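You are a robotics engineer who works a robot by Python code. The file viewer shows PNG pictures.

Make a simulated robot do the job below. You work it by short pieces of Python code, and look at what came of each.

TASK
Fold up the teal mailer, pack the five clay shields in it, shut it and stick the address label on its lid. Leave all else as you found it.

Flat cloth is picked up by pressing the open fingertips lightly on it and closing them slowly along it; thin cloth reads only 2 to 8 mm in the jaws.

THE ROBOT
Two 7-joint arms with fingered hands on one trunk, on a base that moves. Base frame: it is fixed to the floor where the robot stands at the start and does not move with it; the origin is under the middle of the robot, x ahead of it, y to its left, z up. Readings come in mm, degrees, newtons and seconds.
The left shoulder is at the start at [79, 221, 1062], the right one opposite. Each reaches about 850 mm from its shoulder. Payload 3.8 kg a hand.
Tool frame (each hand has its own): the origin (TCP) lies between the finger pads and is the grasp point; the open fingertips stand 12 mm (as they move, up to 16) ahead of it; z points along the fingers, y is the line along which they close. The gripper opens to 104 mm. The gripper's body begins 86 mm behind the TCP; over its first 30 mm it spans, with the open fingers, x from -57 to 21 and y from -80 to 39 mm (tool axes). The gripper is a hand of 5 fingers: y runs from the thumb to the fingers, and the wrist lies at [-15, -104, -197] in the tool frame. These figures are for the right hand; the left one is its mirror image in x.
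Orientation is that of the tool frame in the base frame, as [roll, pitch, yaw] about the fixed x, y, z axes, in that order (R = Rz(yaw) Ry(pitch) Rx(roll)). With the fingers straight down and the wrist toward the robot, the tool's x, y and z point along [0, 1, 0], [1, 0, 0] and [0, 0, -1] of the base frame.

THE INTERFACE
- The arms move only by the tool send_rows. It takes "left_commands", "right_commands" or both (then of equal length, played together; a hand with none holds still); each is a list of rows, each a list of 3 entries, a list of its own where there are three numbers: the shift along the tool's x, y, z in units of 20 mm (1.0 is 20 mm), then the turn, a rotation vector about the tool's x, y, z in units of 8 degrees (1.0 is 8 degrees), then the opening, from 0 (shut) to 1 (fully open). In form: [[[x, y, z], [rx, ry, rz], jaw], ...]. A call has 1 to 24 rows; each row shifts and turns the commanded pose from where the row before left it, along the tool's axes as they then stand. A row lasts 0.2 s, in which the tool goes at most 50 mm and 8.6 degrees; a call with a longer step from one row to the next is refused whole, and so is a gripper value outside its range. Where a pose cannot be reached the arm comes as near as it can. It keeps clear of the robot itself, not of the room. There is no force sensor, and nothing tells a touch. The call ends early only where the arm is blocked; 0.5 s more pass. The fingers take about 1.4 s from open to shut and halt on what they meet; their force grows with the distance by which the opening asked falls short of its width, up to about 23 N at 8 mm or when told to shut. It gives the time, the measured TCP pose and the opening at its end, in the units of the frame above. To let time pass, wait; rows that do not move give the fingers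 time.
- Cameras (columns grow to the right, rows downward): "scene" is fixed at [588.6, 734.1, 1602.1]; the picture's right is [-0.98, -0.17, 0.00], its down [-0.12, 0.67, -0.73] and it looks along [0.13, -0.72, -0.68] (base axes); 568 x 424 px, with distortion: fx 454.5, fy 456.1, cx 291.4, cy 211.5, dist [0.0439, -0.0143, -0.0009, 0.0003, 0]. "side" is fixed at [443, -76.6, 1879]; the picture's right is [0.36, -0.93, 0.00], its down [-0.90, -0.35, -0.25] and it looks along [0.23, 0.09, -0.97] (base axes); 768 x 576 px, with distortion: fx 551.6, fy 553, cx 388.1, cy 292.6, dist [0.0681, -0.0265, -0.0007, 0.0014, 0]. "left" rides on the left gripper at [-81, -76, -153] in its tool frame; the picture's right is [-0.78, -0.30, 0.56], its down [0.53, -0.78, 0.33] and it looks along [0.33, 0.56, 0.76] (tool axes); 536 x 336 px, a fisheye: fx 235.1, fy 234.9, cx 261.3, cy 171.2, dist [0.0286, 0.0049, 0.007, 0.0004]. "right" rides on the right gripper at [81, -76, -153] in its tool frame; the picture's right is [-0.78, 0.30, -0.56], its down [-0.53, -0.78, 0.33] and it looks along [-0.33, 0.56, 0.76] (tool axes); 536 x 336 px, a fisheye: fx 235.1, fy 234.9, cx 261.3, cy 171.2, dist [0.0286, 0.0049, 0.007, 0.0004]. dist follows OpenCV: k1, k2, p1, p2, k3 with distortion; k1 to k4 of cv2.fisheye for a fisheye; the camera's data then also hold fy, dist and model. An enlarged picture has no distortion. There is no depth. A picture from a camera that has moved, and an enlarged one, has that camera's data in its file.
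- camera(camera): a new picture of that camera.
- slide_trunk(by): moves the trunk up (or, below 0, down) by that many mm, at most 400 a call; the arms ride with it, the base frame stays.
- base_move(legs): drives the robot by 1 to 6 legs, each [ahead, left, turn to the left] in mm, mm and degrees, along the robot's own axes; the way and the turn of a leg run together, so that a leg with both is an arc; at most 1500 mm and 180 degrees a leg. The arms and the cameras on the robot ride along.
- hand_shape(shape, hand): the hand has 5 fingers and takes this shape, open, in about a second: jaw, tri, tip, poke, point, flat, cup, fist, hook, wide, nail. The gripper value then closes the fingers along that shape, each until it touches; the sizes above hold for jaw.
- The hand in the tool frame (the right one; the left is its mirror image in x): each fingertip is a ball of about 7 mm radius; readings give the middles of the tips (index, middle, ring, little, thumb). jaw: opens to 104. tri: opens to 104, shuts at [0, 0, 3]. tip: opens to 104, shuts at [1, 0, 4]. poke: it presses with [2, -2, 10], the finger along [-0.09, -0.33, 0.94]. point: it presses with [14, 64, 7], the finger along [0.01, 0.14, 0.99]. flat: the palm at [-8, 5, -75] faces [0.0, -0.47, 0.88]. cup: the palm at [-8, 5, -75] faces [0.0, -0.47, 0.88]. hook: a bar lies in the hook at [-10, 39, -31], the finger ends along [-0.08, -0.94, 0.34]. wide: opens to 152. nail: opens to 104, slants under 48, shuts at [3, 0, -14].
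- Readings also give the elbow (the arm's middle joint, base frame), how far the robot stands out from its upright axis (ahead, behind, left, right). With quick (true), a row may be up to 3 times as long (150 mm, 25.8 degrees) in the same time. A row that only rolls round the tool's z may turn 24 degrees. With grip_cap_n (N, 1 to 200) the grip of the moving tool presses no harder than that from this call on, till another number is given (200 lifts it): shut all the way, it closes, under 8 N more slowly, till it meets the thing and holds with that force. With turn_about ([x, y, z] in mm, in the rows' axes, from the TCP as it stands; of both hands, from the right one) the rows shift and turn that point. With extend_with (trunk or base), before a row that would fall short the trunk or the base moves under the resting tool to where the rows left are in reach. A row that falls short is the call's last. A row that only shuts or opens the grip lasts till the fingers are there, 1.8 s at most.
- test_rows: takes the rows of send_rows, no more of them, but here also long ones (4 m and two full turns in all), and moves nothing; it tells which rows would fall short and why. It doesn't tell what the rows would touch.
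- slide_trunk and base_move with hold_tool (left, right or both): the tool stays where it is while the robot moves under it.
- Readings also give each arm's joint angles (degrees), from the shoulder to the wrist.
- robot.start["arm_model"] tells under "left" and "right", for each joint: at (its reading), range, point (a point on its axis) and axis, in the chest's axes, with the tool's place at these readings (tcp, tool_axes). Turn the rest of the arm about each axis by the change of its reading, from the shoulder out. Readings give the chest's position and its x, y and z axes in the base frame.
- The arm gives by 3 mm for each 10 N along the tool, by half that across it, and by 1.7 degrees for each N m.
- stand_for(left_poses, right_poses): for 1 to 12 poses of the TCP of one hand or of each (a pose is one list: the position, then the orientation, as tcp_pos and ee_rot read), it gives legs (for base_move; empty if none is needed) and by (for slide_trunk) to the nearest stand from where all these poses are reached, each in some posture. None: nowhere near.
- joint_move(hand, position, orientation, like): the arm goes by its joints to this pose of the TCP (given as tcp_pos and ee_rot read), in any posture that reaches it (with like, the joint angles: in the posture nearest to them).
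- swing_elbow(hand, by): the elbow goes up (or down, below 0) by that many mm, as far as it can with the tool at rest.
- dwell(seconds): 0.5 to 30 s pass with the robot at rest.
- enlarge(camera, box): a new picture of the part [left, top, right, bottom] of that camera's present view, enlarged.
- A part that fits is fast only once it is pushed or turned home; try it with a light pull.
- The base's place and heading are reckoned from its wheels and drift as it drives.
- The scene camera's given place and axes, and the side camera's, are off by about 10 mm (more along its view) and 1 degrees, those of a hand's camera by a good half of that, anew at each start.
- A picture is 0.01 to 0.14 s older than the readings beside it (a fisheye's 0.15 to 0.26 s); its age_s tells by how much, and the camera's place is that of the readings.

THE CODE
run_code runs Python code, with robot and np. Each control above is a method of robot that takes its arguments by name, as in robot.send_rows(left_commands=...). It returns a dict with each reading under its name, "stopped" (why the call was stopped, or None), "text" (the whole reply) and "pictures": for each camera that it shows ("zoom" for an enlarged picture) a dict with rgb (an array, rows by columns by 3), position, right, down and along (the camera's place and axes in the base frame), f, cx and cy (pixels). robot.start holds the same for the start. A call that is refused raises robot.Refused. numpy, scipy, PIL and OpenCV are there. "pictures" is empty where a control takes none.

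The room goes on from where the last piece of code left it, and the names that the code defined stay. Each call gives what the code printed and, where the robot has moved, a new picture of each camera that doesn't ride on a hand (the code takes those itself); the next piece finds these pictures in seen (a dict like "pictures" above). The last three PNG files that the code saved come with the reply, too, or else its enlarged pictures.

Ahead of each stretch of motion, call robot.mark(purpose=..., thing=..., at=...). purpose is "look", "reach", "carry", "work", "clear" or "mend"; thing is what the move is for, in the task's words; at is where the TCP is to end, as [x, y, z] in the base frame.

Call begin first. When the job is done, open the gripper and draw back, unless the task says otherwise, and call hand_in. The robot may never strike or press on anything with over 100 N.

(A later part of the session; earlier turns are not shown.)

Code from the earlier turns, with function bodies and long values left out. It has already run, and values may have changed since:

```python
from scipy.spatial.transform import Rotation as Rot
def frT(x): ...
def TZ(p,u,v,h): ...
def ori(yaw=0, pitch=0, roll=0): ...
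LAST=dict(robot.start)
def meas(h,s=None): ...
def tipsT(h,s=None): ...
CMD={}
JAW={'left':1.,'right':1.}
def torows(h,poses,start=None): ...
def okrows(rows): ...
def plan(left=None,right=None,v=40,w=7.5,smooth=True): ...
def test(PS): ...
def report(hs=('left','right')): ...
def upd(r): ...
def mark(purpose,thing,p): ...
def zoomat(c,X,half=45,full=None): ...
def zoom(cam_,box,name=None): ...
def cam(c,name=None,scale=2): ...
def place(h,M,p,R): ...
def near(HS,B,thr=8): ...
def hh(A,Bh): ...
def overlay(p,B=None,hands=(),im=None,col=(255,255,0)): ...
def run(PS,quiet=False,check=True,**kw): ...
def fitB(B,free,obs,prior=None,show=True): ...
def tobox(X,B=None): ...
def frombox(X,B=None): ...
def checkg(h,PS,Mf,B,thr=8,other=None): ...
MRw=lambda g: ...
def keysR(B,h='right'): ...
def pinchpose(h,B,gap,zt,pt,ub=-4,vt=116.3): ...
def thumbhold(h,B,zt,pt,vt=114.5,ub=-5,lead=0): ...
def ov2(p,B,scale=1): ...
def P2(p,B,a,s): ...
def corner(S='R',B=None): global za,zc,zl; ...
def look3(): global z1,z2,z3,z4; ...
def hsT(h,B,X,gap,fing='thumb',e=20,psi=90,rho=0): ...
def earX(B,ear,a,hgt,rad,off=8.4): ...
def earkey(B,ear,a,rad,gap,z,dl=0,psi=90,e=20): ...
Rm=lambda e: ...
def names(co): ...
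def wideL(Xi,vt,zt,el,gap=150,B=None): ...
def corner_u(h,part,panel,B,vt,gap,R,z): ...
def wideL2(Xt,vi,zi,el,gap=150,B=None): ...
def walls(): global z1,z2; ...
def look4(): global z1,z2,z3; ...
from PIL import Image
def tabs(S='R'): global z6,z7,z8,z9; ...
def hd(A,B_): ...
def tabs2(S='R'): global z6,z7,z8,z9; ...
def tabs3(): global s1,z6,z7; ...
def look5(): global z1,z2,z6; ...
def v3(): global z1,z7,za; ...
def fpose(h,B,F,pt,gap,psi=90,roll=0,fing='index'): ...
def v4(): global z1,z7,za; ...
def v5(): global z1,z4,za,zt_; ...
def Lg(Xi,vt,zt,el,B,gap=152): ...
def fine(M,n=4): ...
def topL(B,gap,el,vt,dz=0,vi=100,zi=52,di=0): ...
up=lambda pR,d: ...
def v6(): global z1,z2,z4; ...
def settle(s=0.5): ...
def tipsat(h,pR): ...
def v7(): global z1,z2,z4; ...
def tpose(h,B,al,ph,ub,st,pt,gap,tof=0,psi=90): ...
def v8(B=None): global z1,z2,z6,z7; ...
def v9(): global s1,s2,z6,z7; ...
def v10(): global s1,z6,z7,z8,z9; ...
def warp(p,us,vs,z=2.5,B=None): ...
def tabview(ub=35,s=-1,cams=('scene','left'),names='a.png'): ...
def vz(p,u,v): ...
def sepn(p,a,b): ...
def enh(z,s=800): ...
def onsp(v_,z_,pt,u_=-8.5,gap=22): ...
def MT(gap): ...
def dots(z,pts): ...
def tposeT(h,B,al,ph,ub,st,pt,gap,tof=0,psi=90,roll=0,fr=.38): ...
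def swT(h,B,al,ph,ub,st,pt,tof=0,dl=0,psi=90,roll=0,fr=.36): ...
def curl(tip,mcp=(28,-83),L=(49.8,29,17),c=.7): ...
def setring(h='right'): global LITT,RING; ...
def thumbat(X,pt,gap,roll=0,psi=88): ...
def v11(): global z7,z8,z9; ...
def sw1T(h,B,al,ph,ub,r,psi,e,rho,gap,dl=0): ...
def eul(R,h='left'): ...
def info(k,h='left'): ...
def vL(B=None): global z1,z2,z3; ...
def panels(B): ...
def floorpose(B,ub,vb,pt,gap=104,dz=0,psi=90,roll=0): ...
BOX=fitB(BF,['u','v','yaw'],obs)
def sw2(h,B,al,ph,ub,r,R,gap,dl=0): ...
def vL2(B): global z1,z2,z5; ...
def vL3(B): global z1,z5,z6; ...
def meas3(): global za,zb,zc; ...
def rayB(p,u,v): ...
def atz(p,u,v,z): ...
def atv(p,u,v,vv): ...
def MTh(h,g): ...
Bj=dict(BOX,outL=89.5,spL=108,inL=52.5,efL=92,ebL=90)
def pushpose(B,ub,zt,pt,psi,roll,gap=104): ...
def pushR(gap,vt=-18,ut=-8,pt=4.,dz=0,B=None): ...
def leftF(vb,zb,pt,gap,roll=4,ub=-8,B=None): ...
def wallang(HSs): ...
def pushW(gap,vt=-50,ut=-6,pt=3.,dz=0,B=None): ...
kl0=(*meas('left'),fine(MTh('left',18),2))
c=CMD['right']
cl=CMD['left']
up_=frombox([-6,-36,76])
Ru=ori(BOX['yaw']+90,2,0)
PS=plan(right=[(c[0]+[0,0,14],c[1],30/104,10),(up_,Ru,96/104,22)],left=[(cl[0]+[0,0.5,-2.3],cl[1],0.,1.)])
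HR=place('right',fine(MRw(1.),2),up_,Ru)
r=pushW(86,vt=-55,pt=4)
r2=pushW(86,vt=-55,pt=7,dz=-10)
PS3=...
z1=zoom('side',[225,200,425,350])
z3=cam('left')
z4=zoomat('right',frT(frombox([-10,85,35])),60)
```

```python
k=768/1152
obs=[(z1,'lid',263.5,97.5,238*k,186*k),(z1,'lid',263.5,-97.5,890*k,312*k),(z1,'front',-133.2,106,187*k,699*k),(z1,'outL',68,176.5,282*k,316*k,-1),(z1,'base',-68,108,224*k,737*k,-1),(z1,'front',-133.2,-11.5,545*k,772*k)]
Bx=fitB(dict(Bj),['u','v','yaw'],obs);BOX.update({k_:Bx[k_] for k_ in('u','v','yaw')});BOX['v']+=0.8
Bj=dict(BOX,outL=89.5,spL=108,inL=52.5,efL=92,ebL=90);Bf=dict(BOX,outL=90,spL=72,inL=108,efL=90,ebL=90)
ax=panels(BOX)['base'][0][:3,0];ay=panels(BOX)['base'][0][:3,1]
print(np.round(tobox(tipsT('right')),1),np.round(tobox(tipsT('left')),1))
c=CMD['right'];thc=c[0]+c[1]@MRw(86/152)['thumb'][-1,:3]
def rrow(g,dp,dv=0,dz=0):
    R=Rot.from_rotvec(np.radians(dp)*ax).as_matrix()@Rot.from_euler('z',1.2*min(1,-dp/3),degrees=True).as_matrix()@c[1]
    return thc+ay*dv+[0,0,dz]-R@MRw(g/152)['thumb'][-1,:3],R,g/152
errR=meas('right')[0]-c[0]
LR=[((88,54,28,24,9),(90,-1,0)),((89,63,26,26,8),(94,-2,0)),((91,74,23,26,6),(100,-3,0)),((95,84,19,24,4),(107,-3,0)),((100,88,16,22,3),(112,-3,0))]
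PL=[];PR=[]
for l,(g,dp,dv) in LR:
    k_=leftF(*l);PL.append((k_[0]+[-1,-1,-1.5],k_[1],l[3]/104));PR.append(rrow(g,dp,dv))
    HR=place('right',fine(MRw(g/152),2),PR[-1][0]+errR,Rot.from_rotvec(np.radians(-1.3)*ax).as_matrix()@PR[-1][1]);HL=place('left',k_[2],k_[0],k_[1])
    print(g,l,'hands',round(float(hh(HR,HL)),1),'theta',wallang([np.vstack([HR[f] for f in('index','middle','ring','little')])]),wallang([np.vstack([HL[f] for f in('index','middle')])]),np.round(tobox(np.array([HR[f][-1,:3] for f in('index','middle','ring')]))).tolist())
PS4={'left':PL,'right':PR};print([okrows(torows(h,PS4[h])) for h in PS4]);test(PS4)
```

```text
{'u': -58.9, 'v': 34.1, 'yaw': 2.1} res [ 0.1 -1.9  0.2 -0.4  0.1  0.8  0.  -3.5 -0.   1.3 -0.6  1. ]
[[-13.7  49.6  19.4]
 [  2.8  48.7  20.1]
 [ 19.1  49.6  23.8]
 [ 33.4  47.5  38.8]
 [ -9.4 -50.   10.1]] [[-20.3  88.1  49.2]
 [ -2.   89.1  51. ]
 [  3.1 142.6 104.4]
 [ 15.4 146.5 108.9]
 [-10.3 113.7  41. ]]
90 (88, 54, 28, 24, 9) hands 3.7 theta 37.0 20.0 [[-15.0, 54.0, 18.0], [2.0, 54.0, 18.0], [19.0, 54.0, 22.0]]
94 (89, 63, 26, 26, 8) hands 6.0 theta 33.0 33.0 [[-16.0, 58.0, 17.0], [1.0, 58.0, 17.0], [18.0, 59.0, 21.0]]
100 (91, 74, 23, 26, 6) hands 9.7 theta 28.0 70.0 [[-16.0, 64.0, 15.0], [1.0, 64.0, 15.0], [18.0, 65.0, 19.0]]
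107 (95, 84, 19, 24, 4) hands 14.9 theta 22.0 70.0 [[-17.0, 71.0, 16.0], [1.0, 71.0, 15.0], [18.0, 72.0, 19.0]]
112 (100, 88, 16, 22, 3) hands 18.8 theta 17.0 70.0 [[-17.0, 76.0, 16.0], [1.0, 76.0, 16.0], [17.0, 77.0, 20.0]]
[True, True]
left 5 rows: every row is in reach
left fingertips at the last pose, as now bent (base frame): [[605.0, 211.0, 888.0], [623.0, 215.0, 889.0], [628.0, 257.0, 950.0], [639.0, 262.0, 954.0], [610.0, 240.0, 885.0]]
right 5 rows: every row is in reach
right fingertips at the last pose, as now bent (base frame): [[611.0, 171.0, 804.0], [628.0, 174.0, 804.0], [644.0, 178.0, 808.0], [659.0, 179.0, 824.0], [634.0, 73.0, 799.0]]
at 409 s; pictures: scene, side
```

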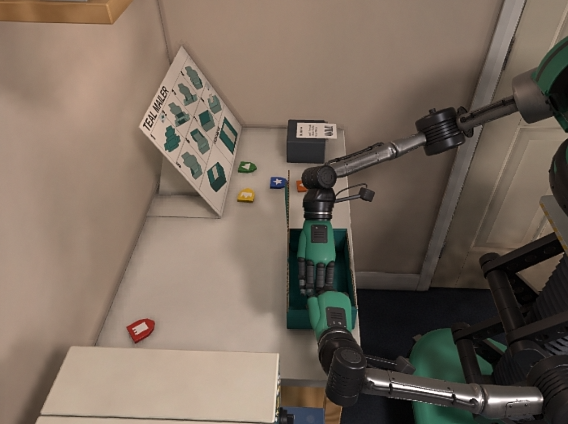

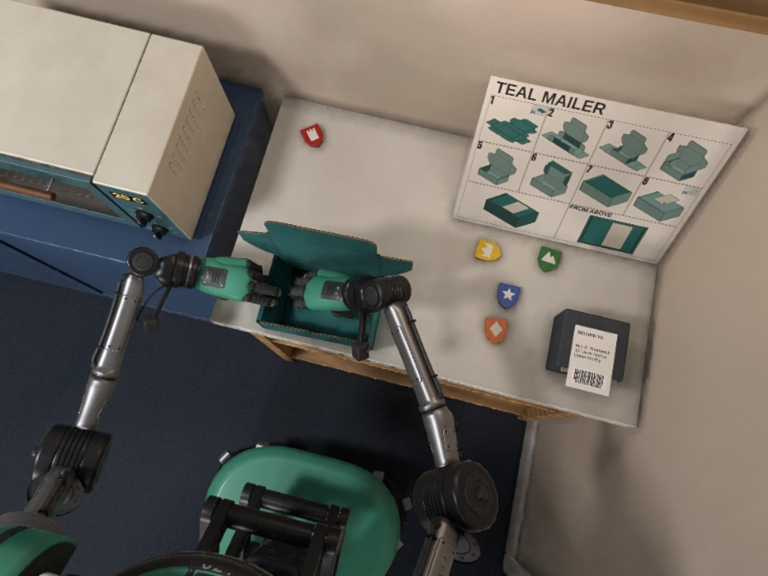

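```python
cl=CMD['left']
PS4={'left':[(cl[0]+[0,0,1],cl[1],22/104)]+PL,'right':[rrow(86,-0.5)]+PR}
PS4['right'][1]=rrow(90,-1.2)
mark('work','teal mailer left inner wall',PR[-1][0])
run(PS4,grip_cap_n=200);settle();report()
def vP():
    global z1,z4,z3
    print('R',np.round(tobox(tipsT('right')),1).tolist());print('L',np.round(tobox(tipsT('left')),1).tolist())
    z1=zoomat('side',frT(frombox([-35,88,30])),26);enh(z1,1000).save('a.png')
    z3=zoomat('left',frT(frombox([-30,100,50])),50);enh(z3,700).save('b.png')
    z4=zoomat('right',frT(frombox([-35,95,35])),55);enh(z4,800).save('c.png')
vP()
```

```text
left tcp [-71.4 153.4  86.4] err [1.3 1.5 0.7] rot err [-0.   0.1  0.1] gap 23.9 q [ 38.  21. -13.  80.  77. -91. -71.] elbow [-385.  349.  170.]
   tips [[-79.8, 133.8, 87.5], [-62.0, 134.1, 88.6], [-50.0, 175.6, 138.6], [-38.5, 179.3, 145.8], [-72.4, 170.9, 78.0]]
right tcp [-69.   44.8  10.6] err [1.2 1.1 5.6] rot err [-1.  -0.4 -0.4] gap 108.6 q [ 56.  15. -54.  65.  80. -70. -61.] elbow [-324. -246.  214.]
   tips [[-77.5, 106.6, 12.9], [-59.8, 107.4, 12.1], [-44.2, 108.8, 15.7], [-27.0, 105.9, 36.2], [-67.3, -20.1, 7.5]]
left tcp [-71.3 153.1  86. ] err [1.4 1.3 0.3] rot err [-0.   0.2  0.1] gap 24.0 q [ 38.  21. -13.  80.  77. -91. -71.] elbow [-388.  346.  171.]
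   tips [[-80.3, 134.7, 87.1], [-61.9, 133.9, 88.2], [-49.9, 175.4, 138.1], [-38.3, 179.1, 145.4], [-72.4, 170.7, 77.6]]
right tcp [-70.1  43.6  10.6] err [ 0.1 -0.   5.6] rot err [-0.9 -0.4 -0.3] gap 116.8 q [ 56.  15. -54.  65.  80. -70. -62.] elbow [-328. -251.  213.]
   tips [[-78.9, 106.3, 14.2], [-61.3, 107.8, 13.5], [-45.9, 108.2, 15.6], [-29.5, 105.6, 36.8], [-67.5, -24.4, 10.2]]
R [[-17.3, 72.1, 14.2], [0.4, 73.0, 13.5], [15.8, 72.8, 15.6], [32.0, 69.5, 36.8], [-10.8, -58.9, 10.2]]
L [[-17.7, 100.5, 87.1], [0.7, 99.1, 88.2], [14.3, 140.0, 138.1], [25.9, 143.3, 145.4], [-8.4, 136.2, 77.6]]
at 411 s; pictures: scene, side, a.png, b.png, c.png
```

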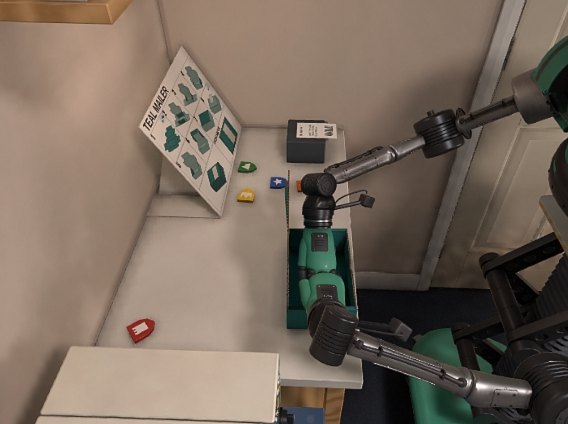

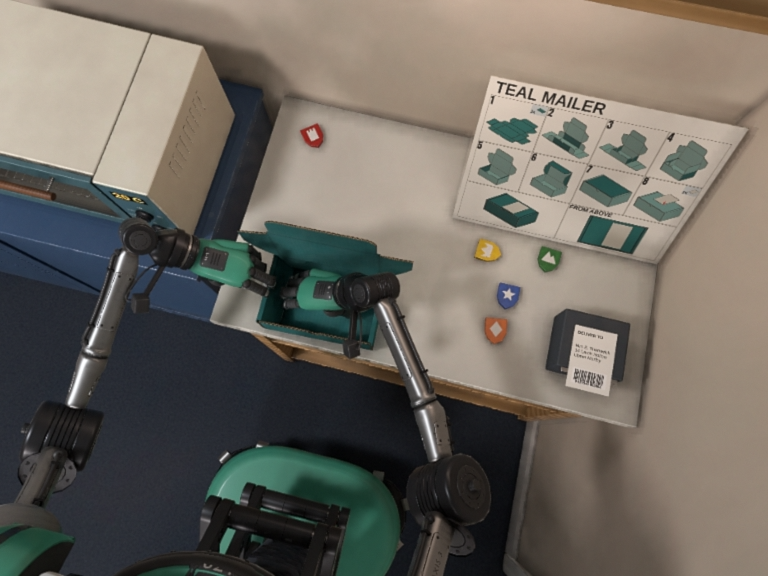

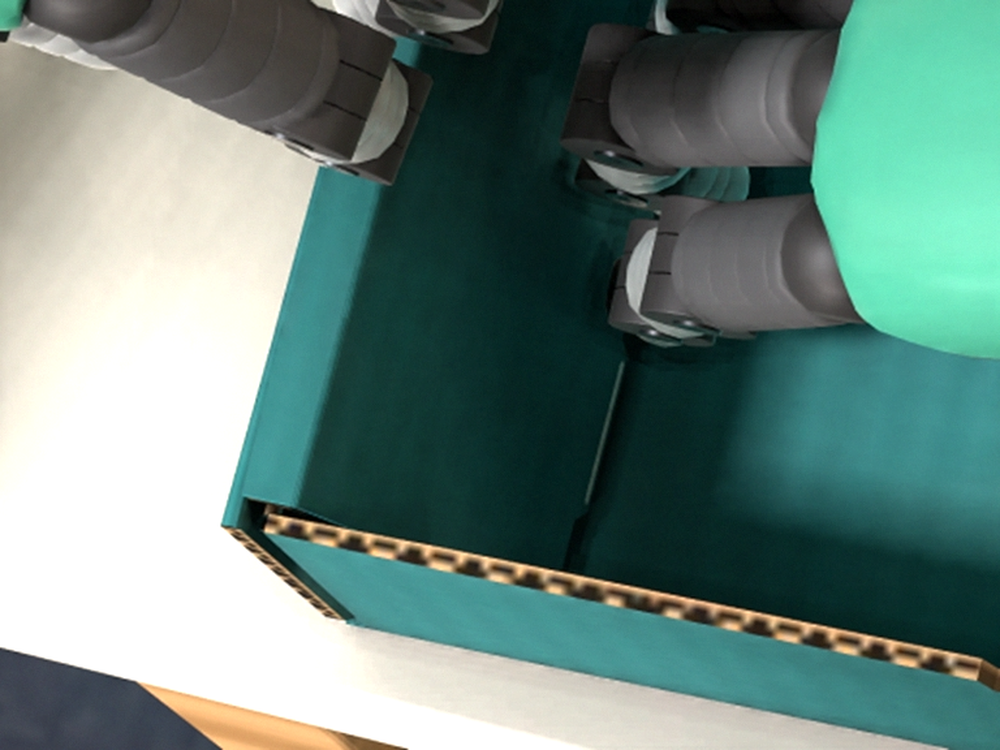

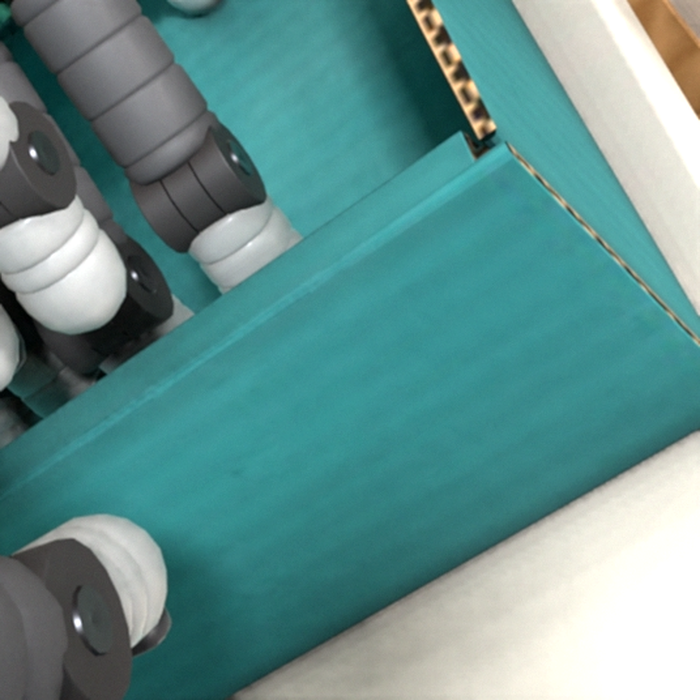

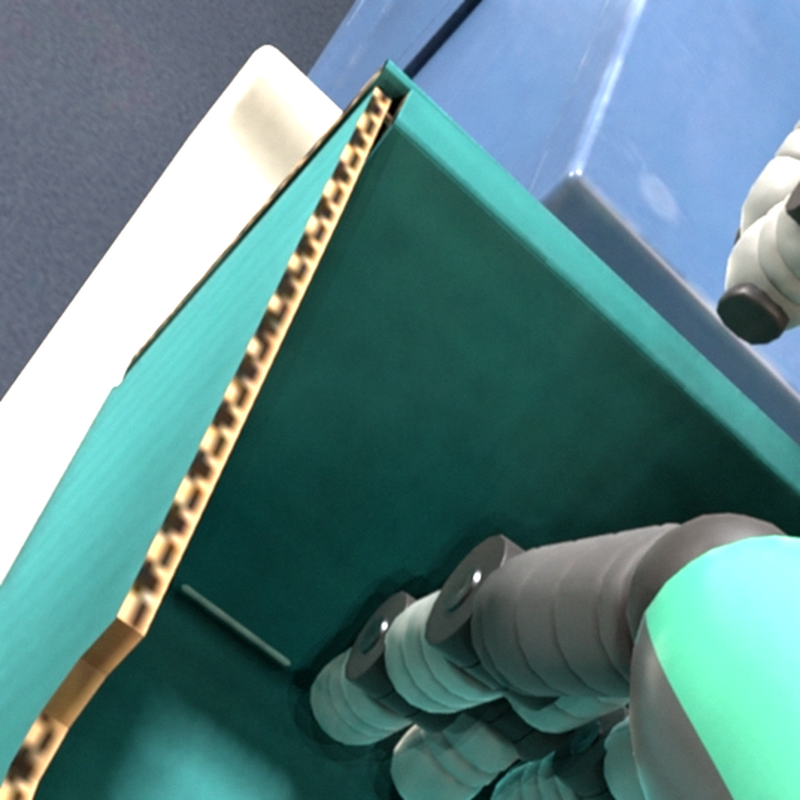

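```python
PR=[rrow(113,-3,0,-3),rrow(118,-3,0,-4.5),rrow(123,-3,0,-4.5),rrow(128,-3,0,-4.5),rrow(133,-3,0,-4.5)]
PR[0]=(PR[0][0],PR[0][1],JAW['right'])
mark('work','teal mailer left inner wall',PR[-1][0])
run({'right':PR},grip_cap_n=200);settle();report(('right',));vP()
```

```text
right tcp [-69.9  54.6   3.8] err [ 0.9 -0.1  9.1] rot err [-1.5 -0.7 -0.5] gap 141.5 q [ 56.  13. -55.  63.  79. -68. -61.] elbow [-323. -240.  213.]
   tips [[-77.9, 132.2, 16.8], [-61.3, 127.7, 12.7], [-45.2, 133.5, 19.0], [-29.3, 124.6, 36.2], [-65.3, -20.3, 9.8]]
right tcp [-68.2  52.1   4.2] err [ 2.6 -2.7  9.5] rot err [-1.9 -0.6 -0.3] gap 134.3 q [ 56.  13. -55.  63.  79. -69. -61.] elbow [-323. -239.  217.]
   tips [[-76.5, 115.1, 9.5], [-60.1, 121.2, 11.6], [-42.4, 126.7, 15.7], [-28.5, 121.9, 35.8], [-63.8, -20.7, 7.5]]
R [[-14.6, 80.9, 9.5], [2.0, 86.3, 11.6], [19.9, 91.1, 15.7], [33.6, 85.8, 35.8], [-7.0, -55.4, 7.5]]
L [[-18.0, 100.1, 88.3], [0.4, 98.6, 89.4], [14.0, 139.6, 139.3], [25.7, 142.9, 146.6], [-8.7, 135.7, 78.8]]
at 413 s; pictures: scene, side, a.png, b.png, c.png
```

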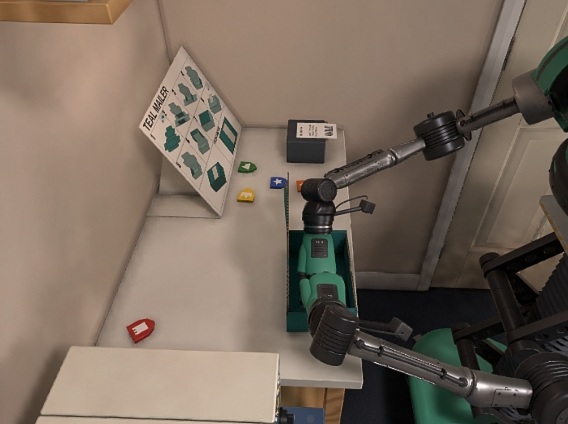

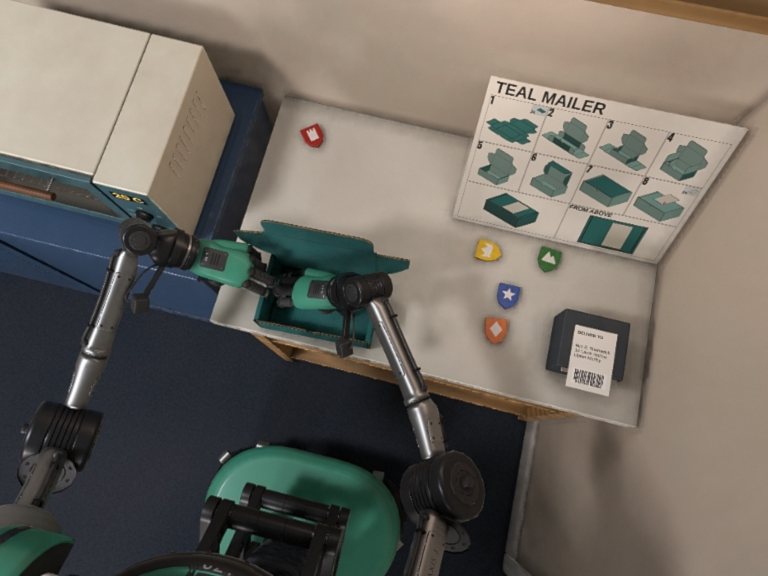

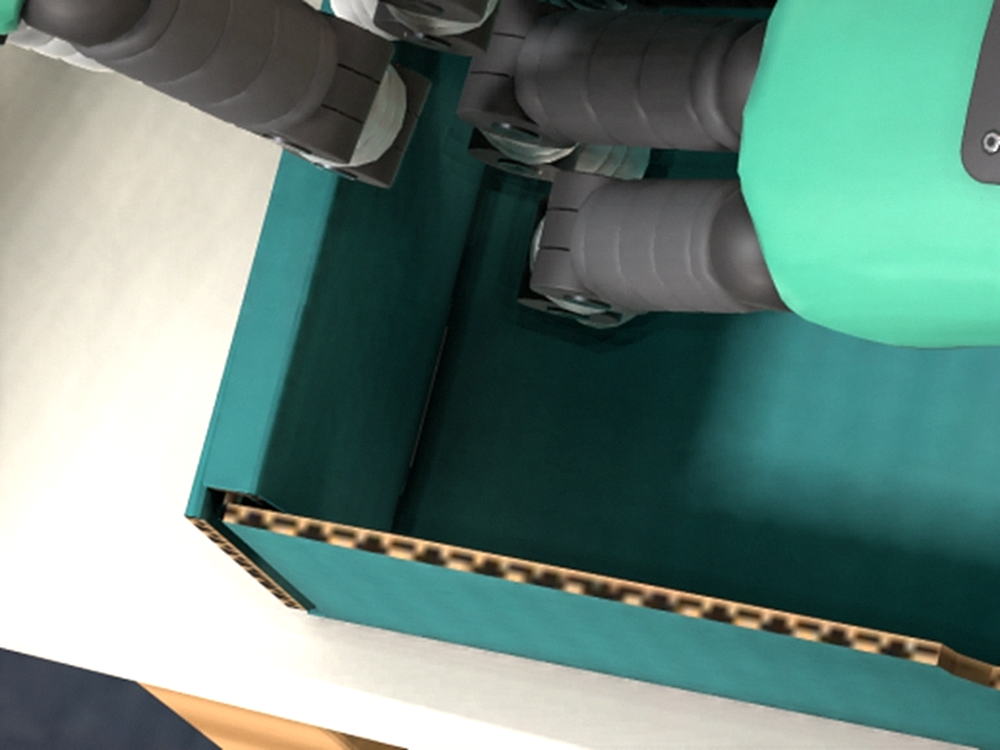

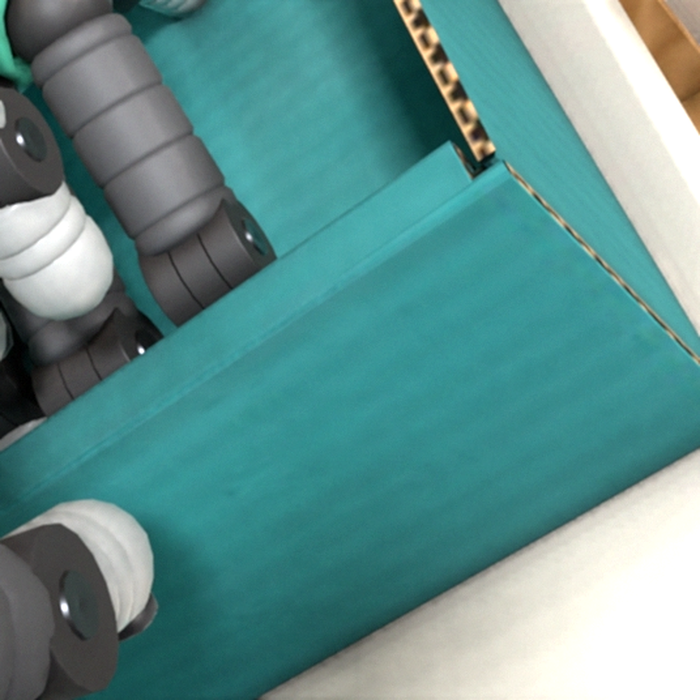

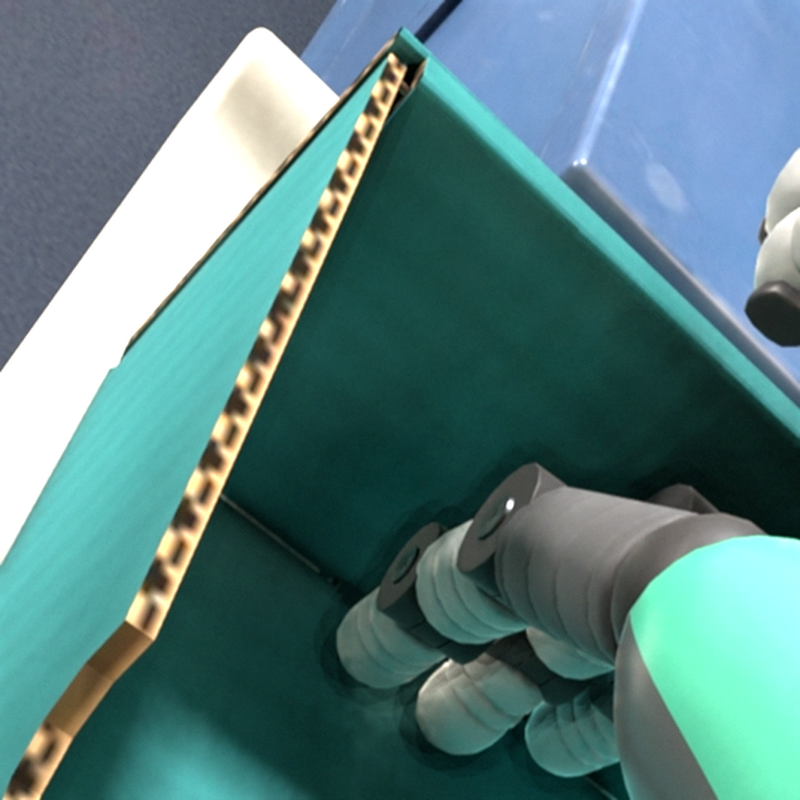

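```python
kb=768/1000
cb=TZ(z1,311*kb,612*kb,0.5);cw=TZ(z1,226*kb,513*kb,67.6);nt=TZ(z1,942*kb,653*kb,67.6)
obs=[(z1,'base',-68,109.2,311*kb,612*kb,-.5),(z1,'front',-133.2,106,226*kb,513*kb),(z1,'front',-133.2,11.5,940*kb,655*kb)]
z2=zoom('side',[225,200,425,350]);Image.fromarray(overlay(z2,BOX)).resize((1152,864),Image.LANCZOS).save('a.png')
Bx=fitB(dict(Bf),['u','v','yaw'],obs);BOX.update({k_:Bx[k_] for k_ in('u','v','yaw')})
print('bead',atz(z1,411*kb,468*kb,3),atz(z1,447*kb,325*kb,3),'outer top',atz(z1,188*kb,516*kb,70),'A',atz(z1,257*kb,497*kb,72))
za=zoomat('right',frT(frombox([-35,100,4])),16);enh(za,800).save('b.png')
zb=zoomat('side',frT(frombox([-40,100,10])),12);enh(zb,900).save('c.png')
```

```text
{'u': -56.5, 'v': 38.7, 'yaw': 2.6} res [-0.2 -0.1 -0.1  0.1  0.4  0.1]
bead [-46.3  99.9   3. ] [-25.9 100.    3. ] outer top [-69.2 109.9  70. ] A [-65.3 101.4  72. ]
at 413 s; pictures: a.png, b.png, c.png
```

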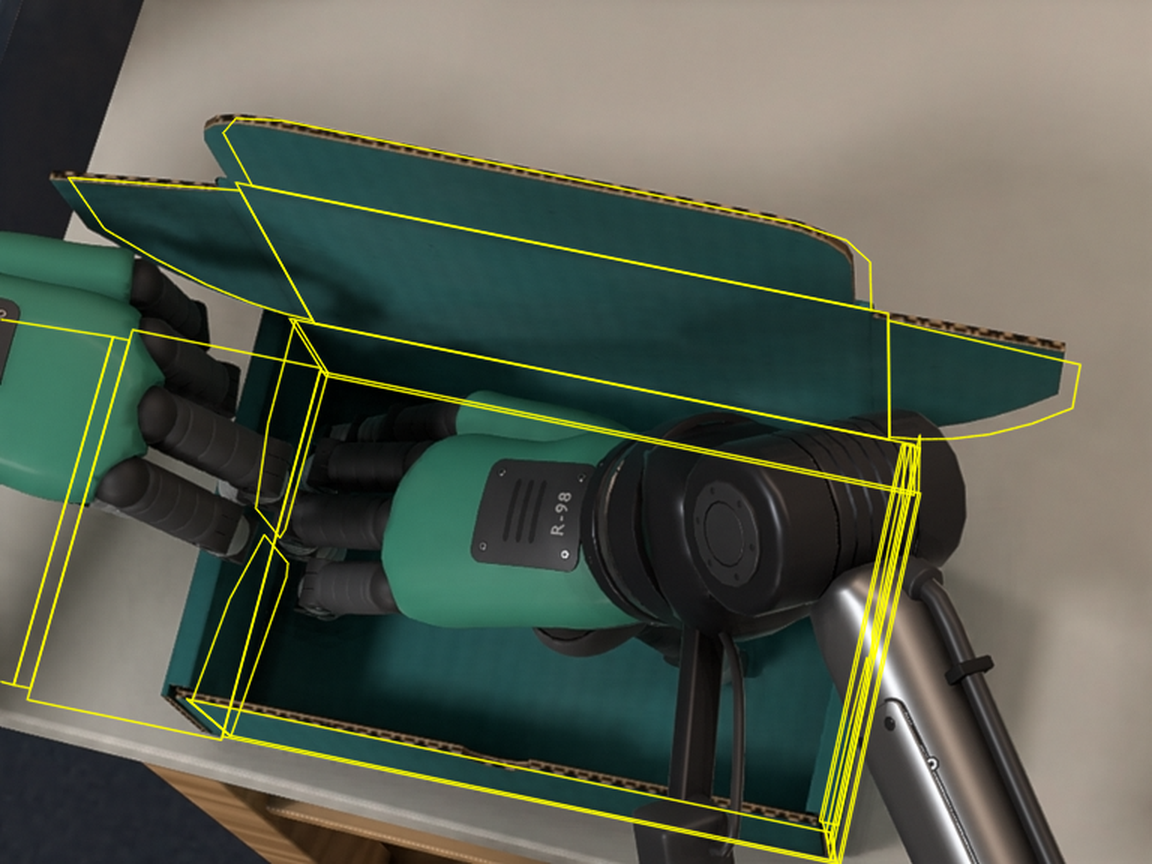

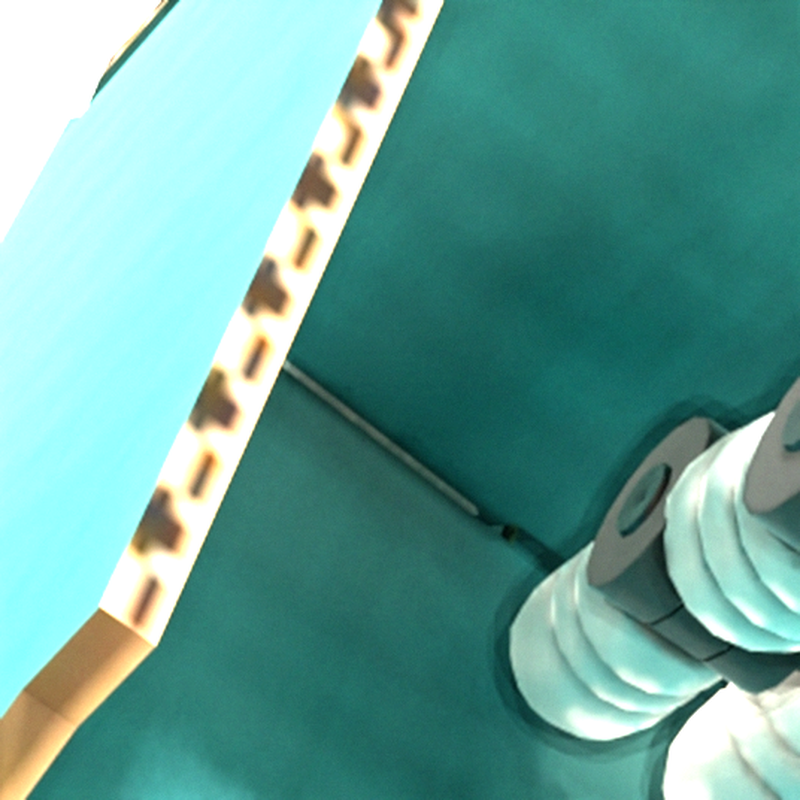

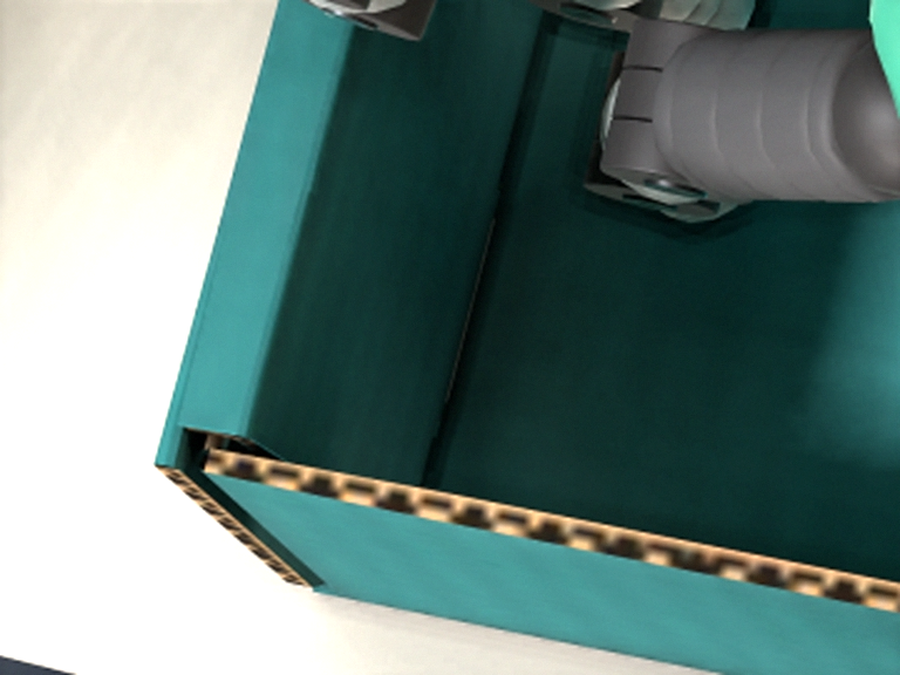

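```python
Bf=dict(BOX,outL=89.5,spL=78,inL=102,efL=90,ebL=90)
ax=panels(BOX)['base'][0][:3,0];ay=panels(BOX)['base'][0][:3,1]
PL=[];PR=[]
for (vb,zb),(g,dp,dz) in zip([(101,86),(102,81),(101.6,76),(101,71),(100.3,67),(99.8,64)],[(133,-2,-3),(137,-0.5,-1.5),(141,-0.3,-1.5),(141,-0.3,-1.5),(141,-0.3,-1.5),(141,-0.3,-1.5)]):
    k_=leftF(vb,zb,15,24,2,ub=-2);PL.append((k_[0]+[-1,-1,-1],k_[1],JAW['left']))
    R=Rot.from_rotvec(np.radians(dp)*ax).as_matrix()@Rot.from_euler('z',1.2,degrees=True).as_matrix()@c[1]
    PR.append((thc+[0,0,dz]-R@MRw(g/152)['thumb'][-1,:3],R,g/152))
HL=place('left',k_[2],PL[1][0]+[1,1,1],PL[1][1]);HR=place('right',fine(MRw(137/152),2),PR[-1][0]+[1,-1,7],PR[-1][1]);print(round(float(hh(HR,HL)),1),near(HL,Bf,12))
mark('work','top of the teal mailer left wall',PL[-1][0])
run({'left':PL,'right':PR},grip_cap_n=200);settle();report()
def vQ():
    global za,zb,z3
    print('R',np.round(tobox(tipsT('right')),1).tolist());print('L',np.round(tobox(tipsT('left')),1).tolist())
    za=zoomat('right',frT(frombox([-35,100,4])),16);enh(za,700).save('a.png')
    zb=zoomat('side',frT(frombox([-30,100,30])),18);enh(zb,900).save('b.png')
    z3=zoomat('left',frT(frombox([-25,103,68])),40);enh(z3,700).save('c.png')
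vQ()
```

```text
11.6 {'index/inL': 1.9, 'index/spL': 1.9, 'middle/inL': 2.4, 'middle/spL': 2.4, 'index/outL': 5.0, 'middle/outL': 5.4}
left tcp [-62.5 156.4  75.3] err [ 2.9 -0.3 13.2] rot err [-1.  -0.6 -0.2] gap 25.0 q [ 40.  20. -14.  76.  77. -90. -74.] elbow [-383.  341.  169.]
   tips [[-71.5, 137.9, 76.4], [-52.9, 140.7, 78.3], [-41.0, 178.7, 127.4], [-29.5, 182.5, 134.6], [-63.7, 173.9, 66.9]]
right tcp [-68.6  56.2   5.3] err [ 2.4 -2.8  6.8] rot err [-2.  -0.6 -0.7] gap 141.0 q [ 55.  13. -54.  62.  81. -68. -63.] elbow [-323. -239.  215.]
   tips [[-76.5, 131.2, 20.2], [-59.8, 127.9, 17.4], [-43.2, 132.7, 23.7], [-28.0, 128.0, 44.3], [-64.5, -21.2, 7.7]]
left tcp [-62.5 154.9  76.3] err [ 2.9 -1.8 14.2] rot err [-1.  -0.7 -0.1] gap 22.0 q [ 40.  21. -13.  76.  77. -90. -74.] elbow [-383.  340.  174.]
   tips [[-70.3, 135.3, 76.3], [-53.5, 139.2, 78.1], [-41.1, 177.2, 128.4], [-29.6, 181.0, 135.6], [-63.7, 172.4, 67.9]]
right tcp [-68.1  55.3   4.5] err [ 2.9 -3.8  6. ] rot err [-2.4 -0.6 -0.8] gap 141.8 q [ 56.  13. -54.  62.  80. -68. -63.] elbow [-326. -239.  211.]
   tips [[-76.4, 130.8, 19.5], [-59.4, 129.3, 16.8], [-43.6, 132.3, 23.4], [-27.4, 127.2, 43.0], [-65.0, -22.3, 7.8]]
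R [[-15.6, 92.8, 19.5], [1.3, 90.6, 16.8], [17.2, 92.9, 23.4], [33.1, 87.0, 43.0], [-11.3, -60.6, 7.8]]
L [[-9.3, 97.1, 76.3], [7.7, 100.2, 78.1], [21.8, 137.6, 128.4], [33.4, 140.9, 135.6], [-1.0, 133.8, 67.9]]
at 415 s; pictures: scene, side, a.png, b.png, c.png
```

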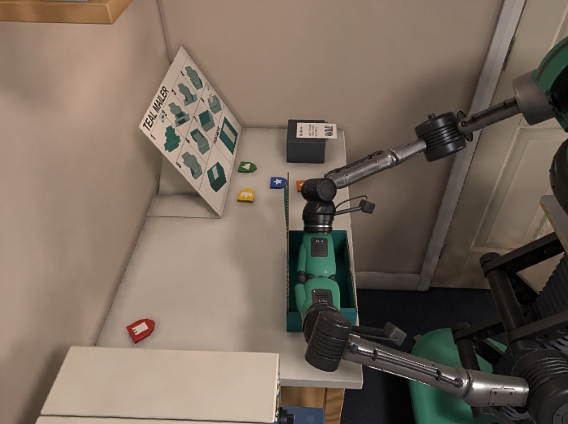

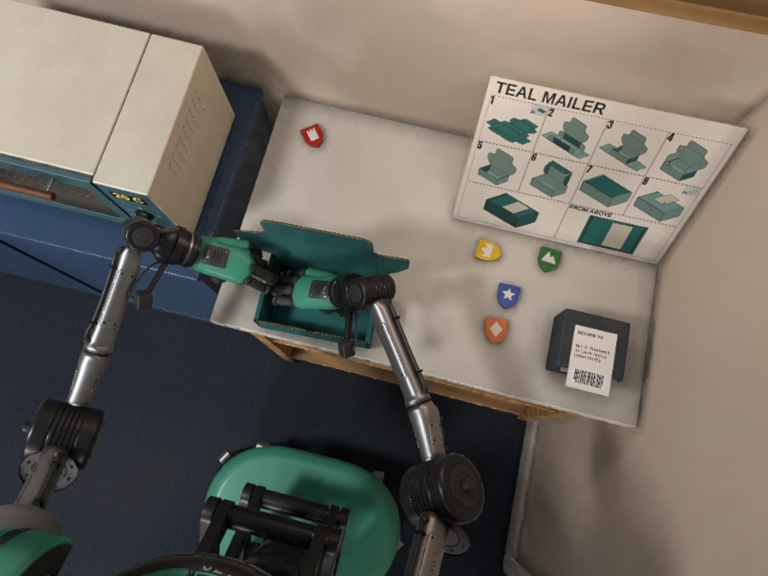

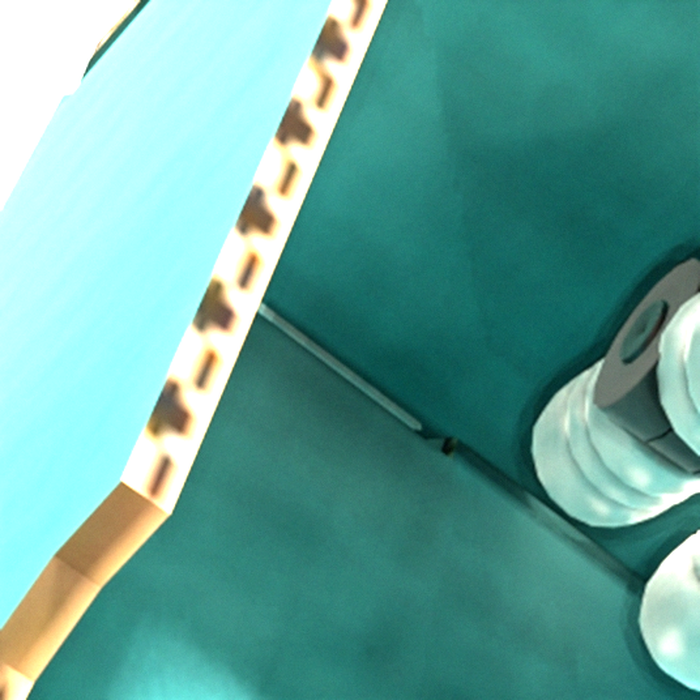

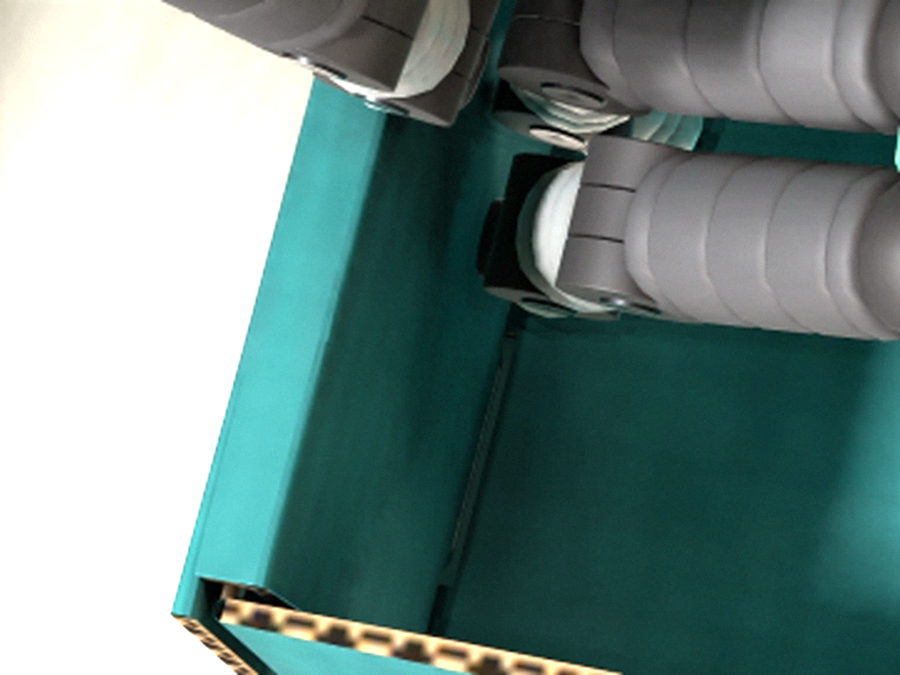

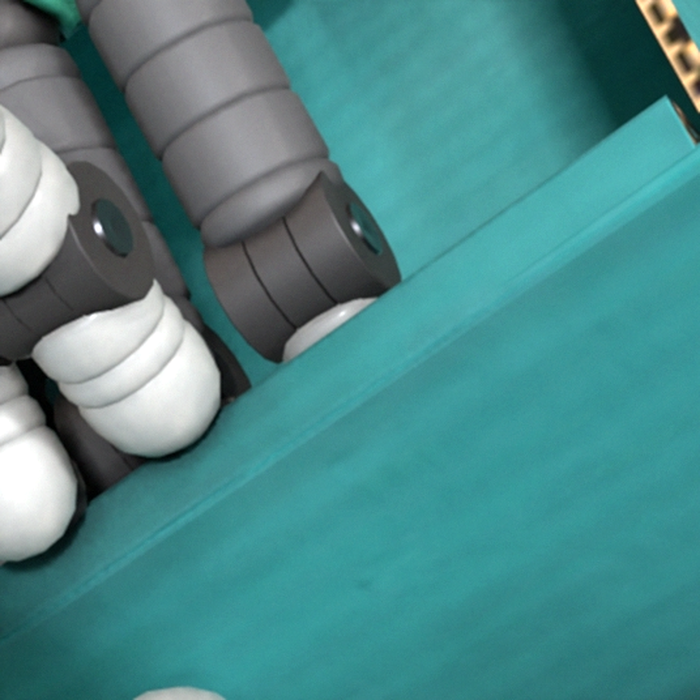

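```python
cl=CMD['left'];Rr=CMD['right'][1]
PL=[(cl[0]+ay*dv+[0,0,dz],cl[1],JAW['left']) for dv,dz in((0.8,0),(1.5,0),(1.8,-1.5),(1.5,-3.5))]
PR=[(thc+[0,0,-1]-Rr@MRw(g/152)['thumb'][-1,:3],Rr,g/152) for g in(137,134,134,134)]
mark('work','top of the teal mailer left wall',PL[-1][0])
run({'left':PL,'right':PR},grip_cap_n=200);settle();report();vQ()
```

```text
left tcp [-63.  160.2  75.3] err [ 2.4  2.  16.7] rot err [-1.5 -0.9 -0.1] gap 24.1 q [ 39.  21. -13.  76.  77. -90. -74.] elbow [-383.  345.  171.]
   tips [[-70.8, 141.8, 76.5], [-53.2, 139.7, 77.3], [-41.8, 183.0, 127.2], [-30.3, 186.8, 134.5], [-64.2, 177.6, 66.7]]
right tcp [-69.7  53.2   8. ] err [ 1.1 -2.1  6.6] rot err [-1.5 -0.7  0.1] gap 134.3 q [ 56.  14. -55.  63.  83. -68. -64.] elbow [-326. -245.  216.]
   tips [[-78.6, 125.3, 20.8], [-61.9, 127.0, 20.2], [-45.6, 128.6, 25.0], [-29.6, 122.8, 44.3], [-65.6, -24.2, 9.1]]
left tcp [-63.6 159.2  75.8] err [ 1.9  1.1 17.2] rot err [-1.5 -1.  -0.2] gap 24.2 q [ 39.  21. -13.  76.  77. -90. -74.] elbow [-383.  345.  171.]
   tips [[-71.3, 140.9, 76.9], [-53.6, 140.0, 77.9], [-42.4, 182.0, 127.8], [-30.9, 185.8, 135.0], [-64.0, 176.5, 68.7]]
right tcp [-70.6  52.5   7. ] err [ 0.2 -2.8  5.6] rot err [-1.4 -0.7 -0.1] gap 134.3 q [ 56.  15. -55.  63.  83. -67. -64.] elbow [-324. -247.  213.]
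   tips [[-80.3, 123.9, 20.9], [-62.9, 125.1, 20.1], [-46.3, 127.8, 24.1], [-30.2, 121.9, 43.5], [-66.0, -23.8, 7.1]]
R [[-19.8, 86.2, 20.9], [-2.4, 86.6, 20.1], [14.4, 88.5, 24.1], [30.1, 81.9, 43.5], [-12.3, -62.1, 7.1]]
L [[-10.1, 102.7, 76.9], [7.6, 101.0, 77.9], [20.8, 142.5, 127.8], [32.4, 145.8, 135.0], [-1.1, 138.0, 68.7]]
at 417 s; pictures: scene, side, a.png, b.png, c.png
```

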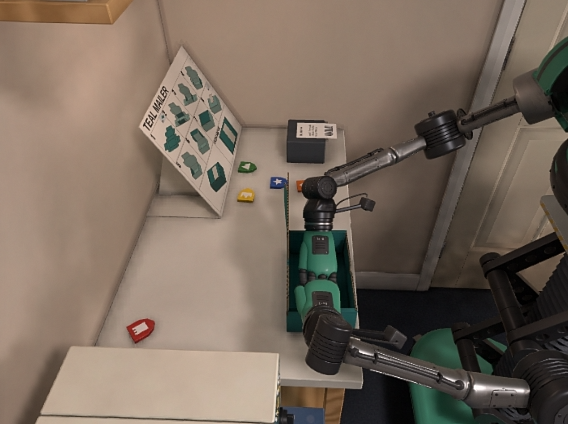

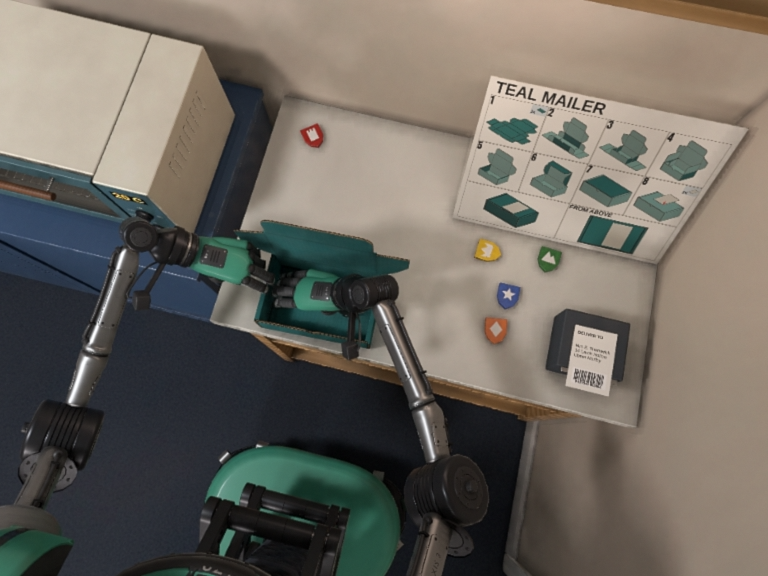

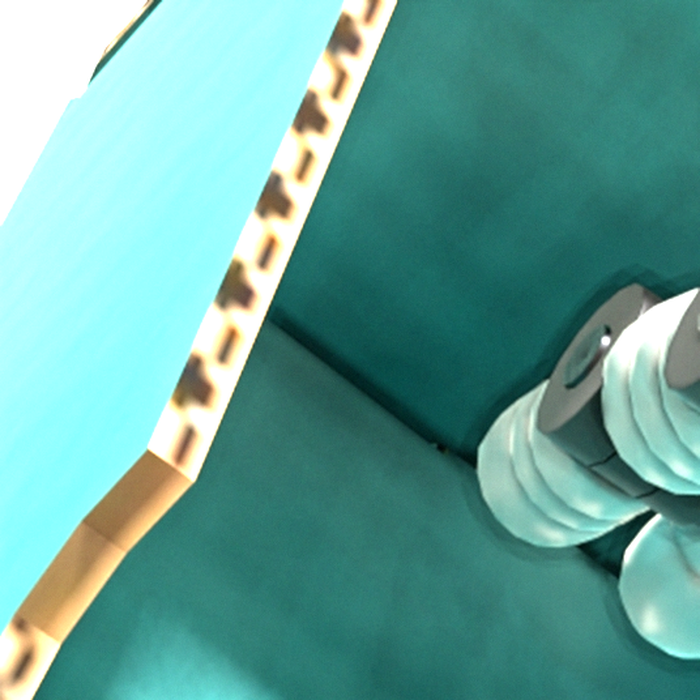

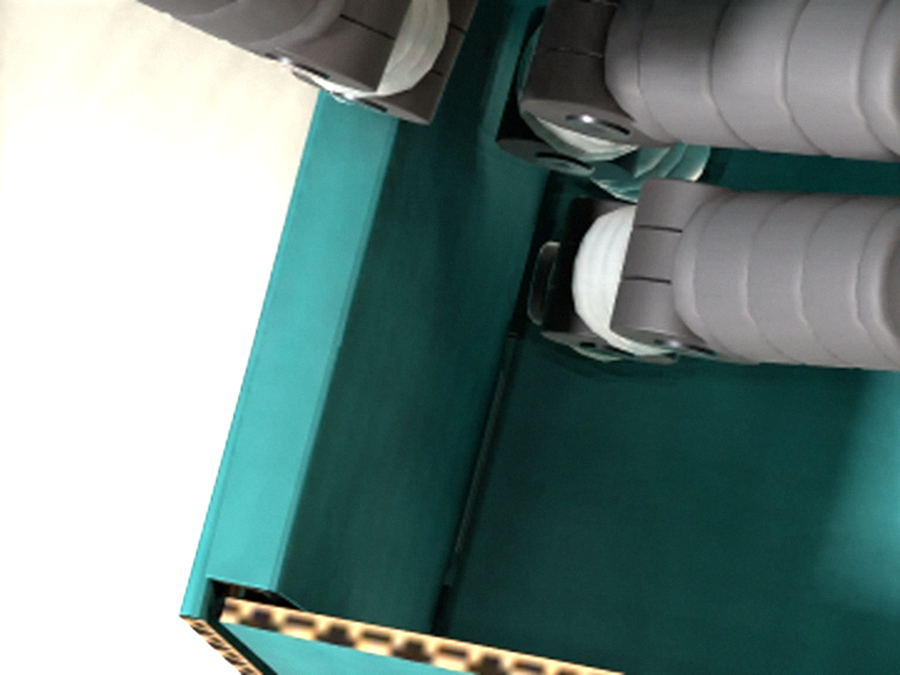

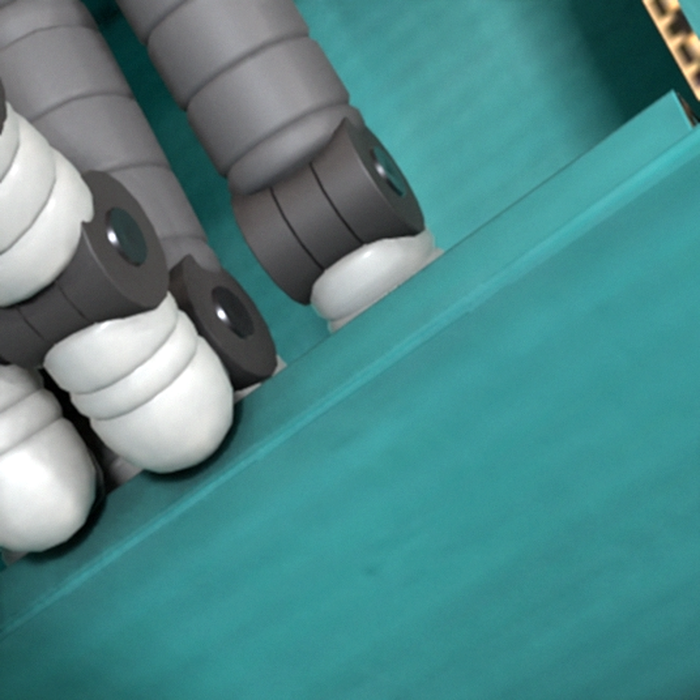

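```python
za=zoomat('right',frT(frombox([40,100,6])),20);enh(za,700).save('a.png')
zb=zoomat('side',frT(frombox([40,100,10])),14);enh(zb,900).save('b.png')
print(LAST['text'][-400:])
```

```text
43.5, 70.8, -29.6], [-1.5, -76.1, -7.1]]
right_joint angles: [56.0, 14.6, -54.9, 63.3, 83.1, -67.4, -63.8]
right_elbow: [409.4, -197.2, 1013.4]
trunk travel left (down, up): [-261.0, 195.0]
robot x, y, heading: [107.1, 41.1, 7.2]
stands out: [595.0, 374.0, 382.0, 352.0]
chest position: [100.1, 37.4, 1189.6]
chest axes: [[0.9873, 0.1253, -0.0977], [-0.1258, 0.9921, 0.0007], [0.097, 0.0116, 0.9952]]
at 417 s; pictures: a.png, b.png
```

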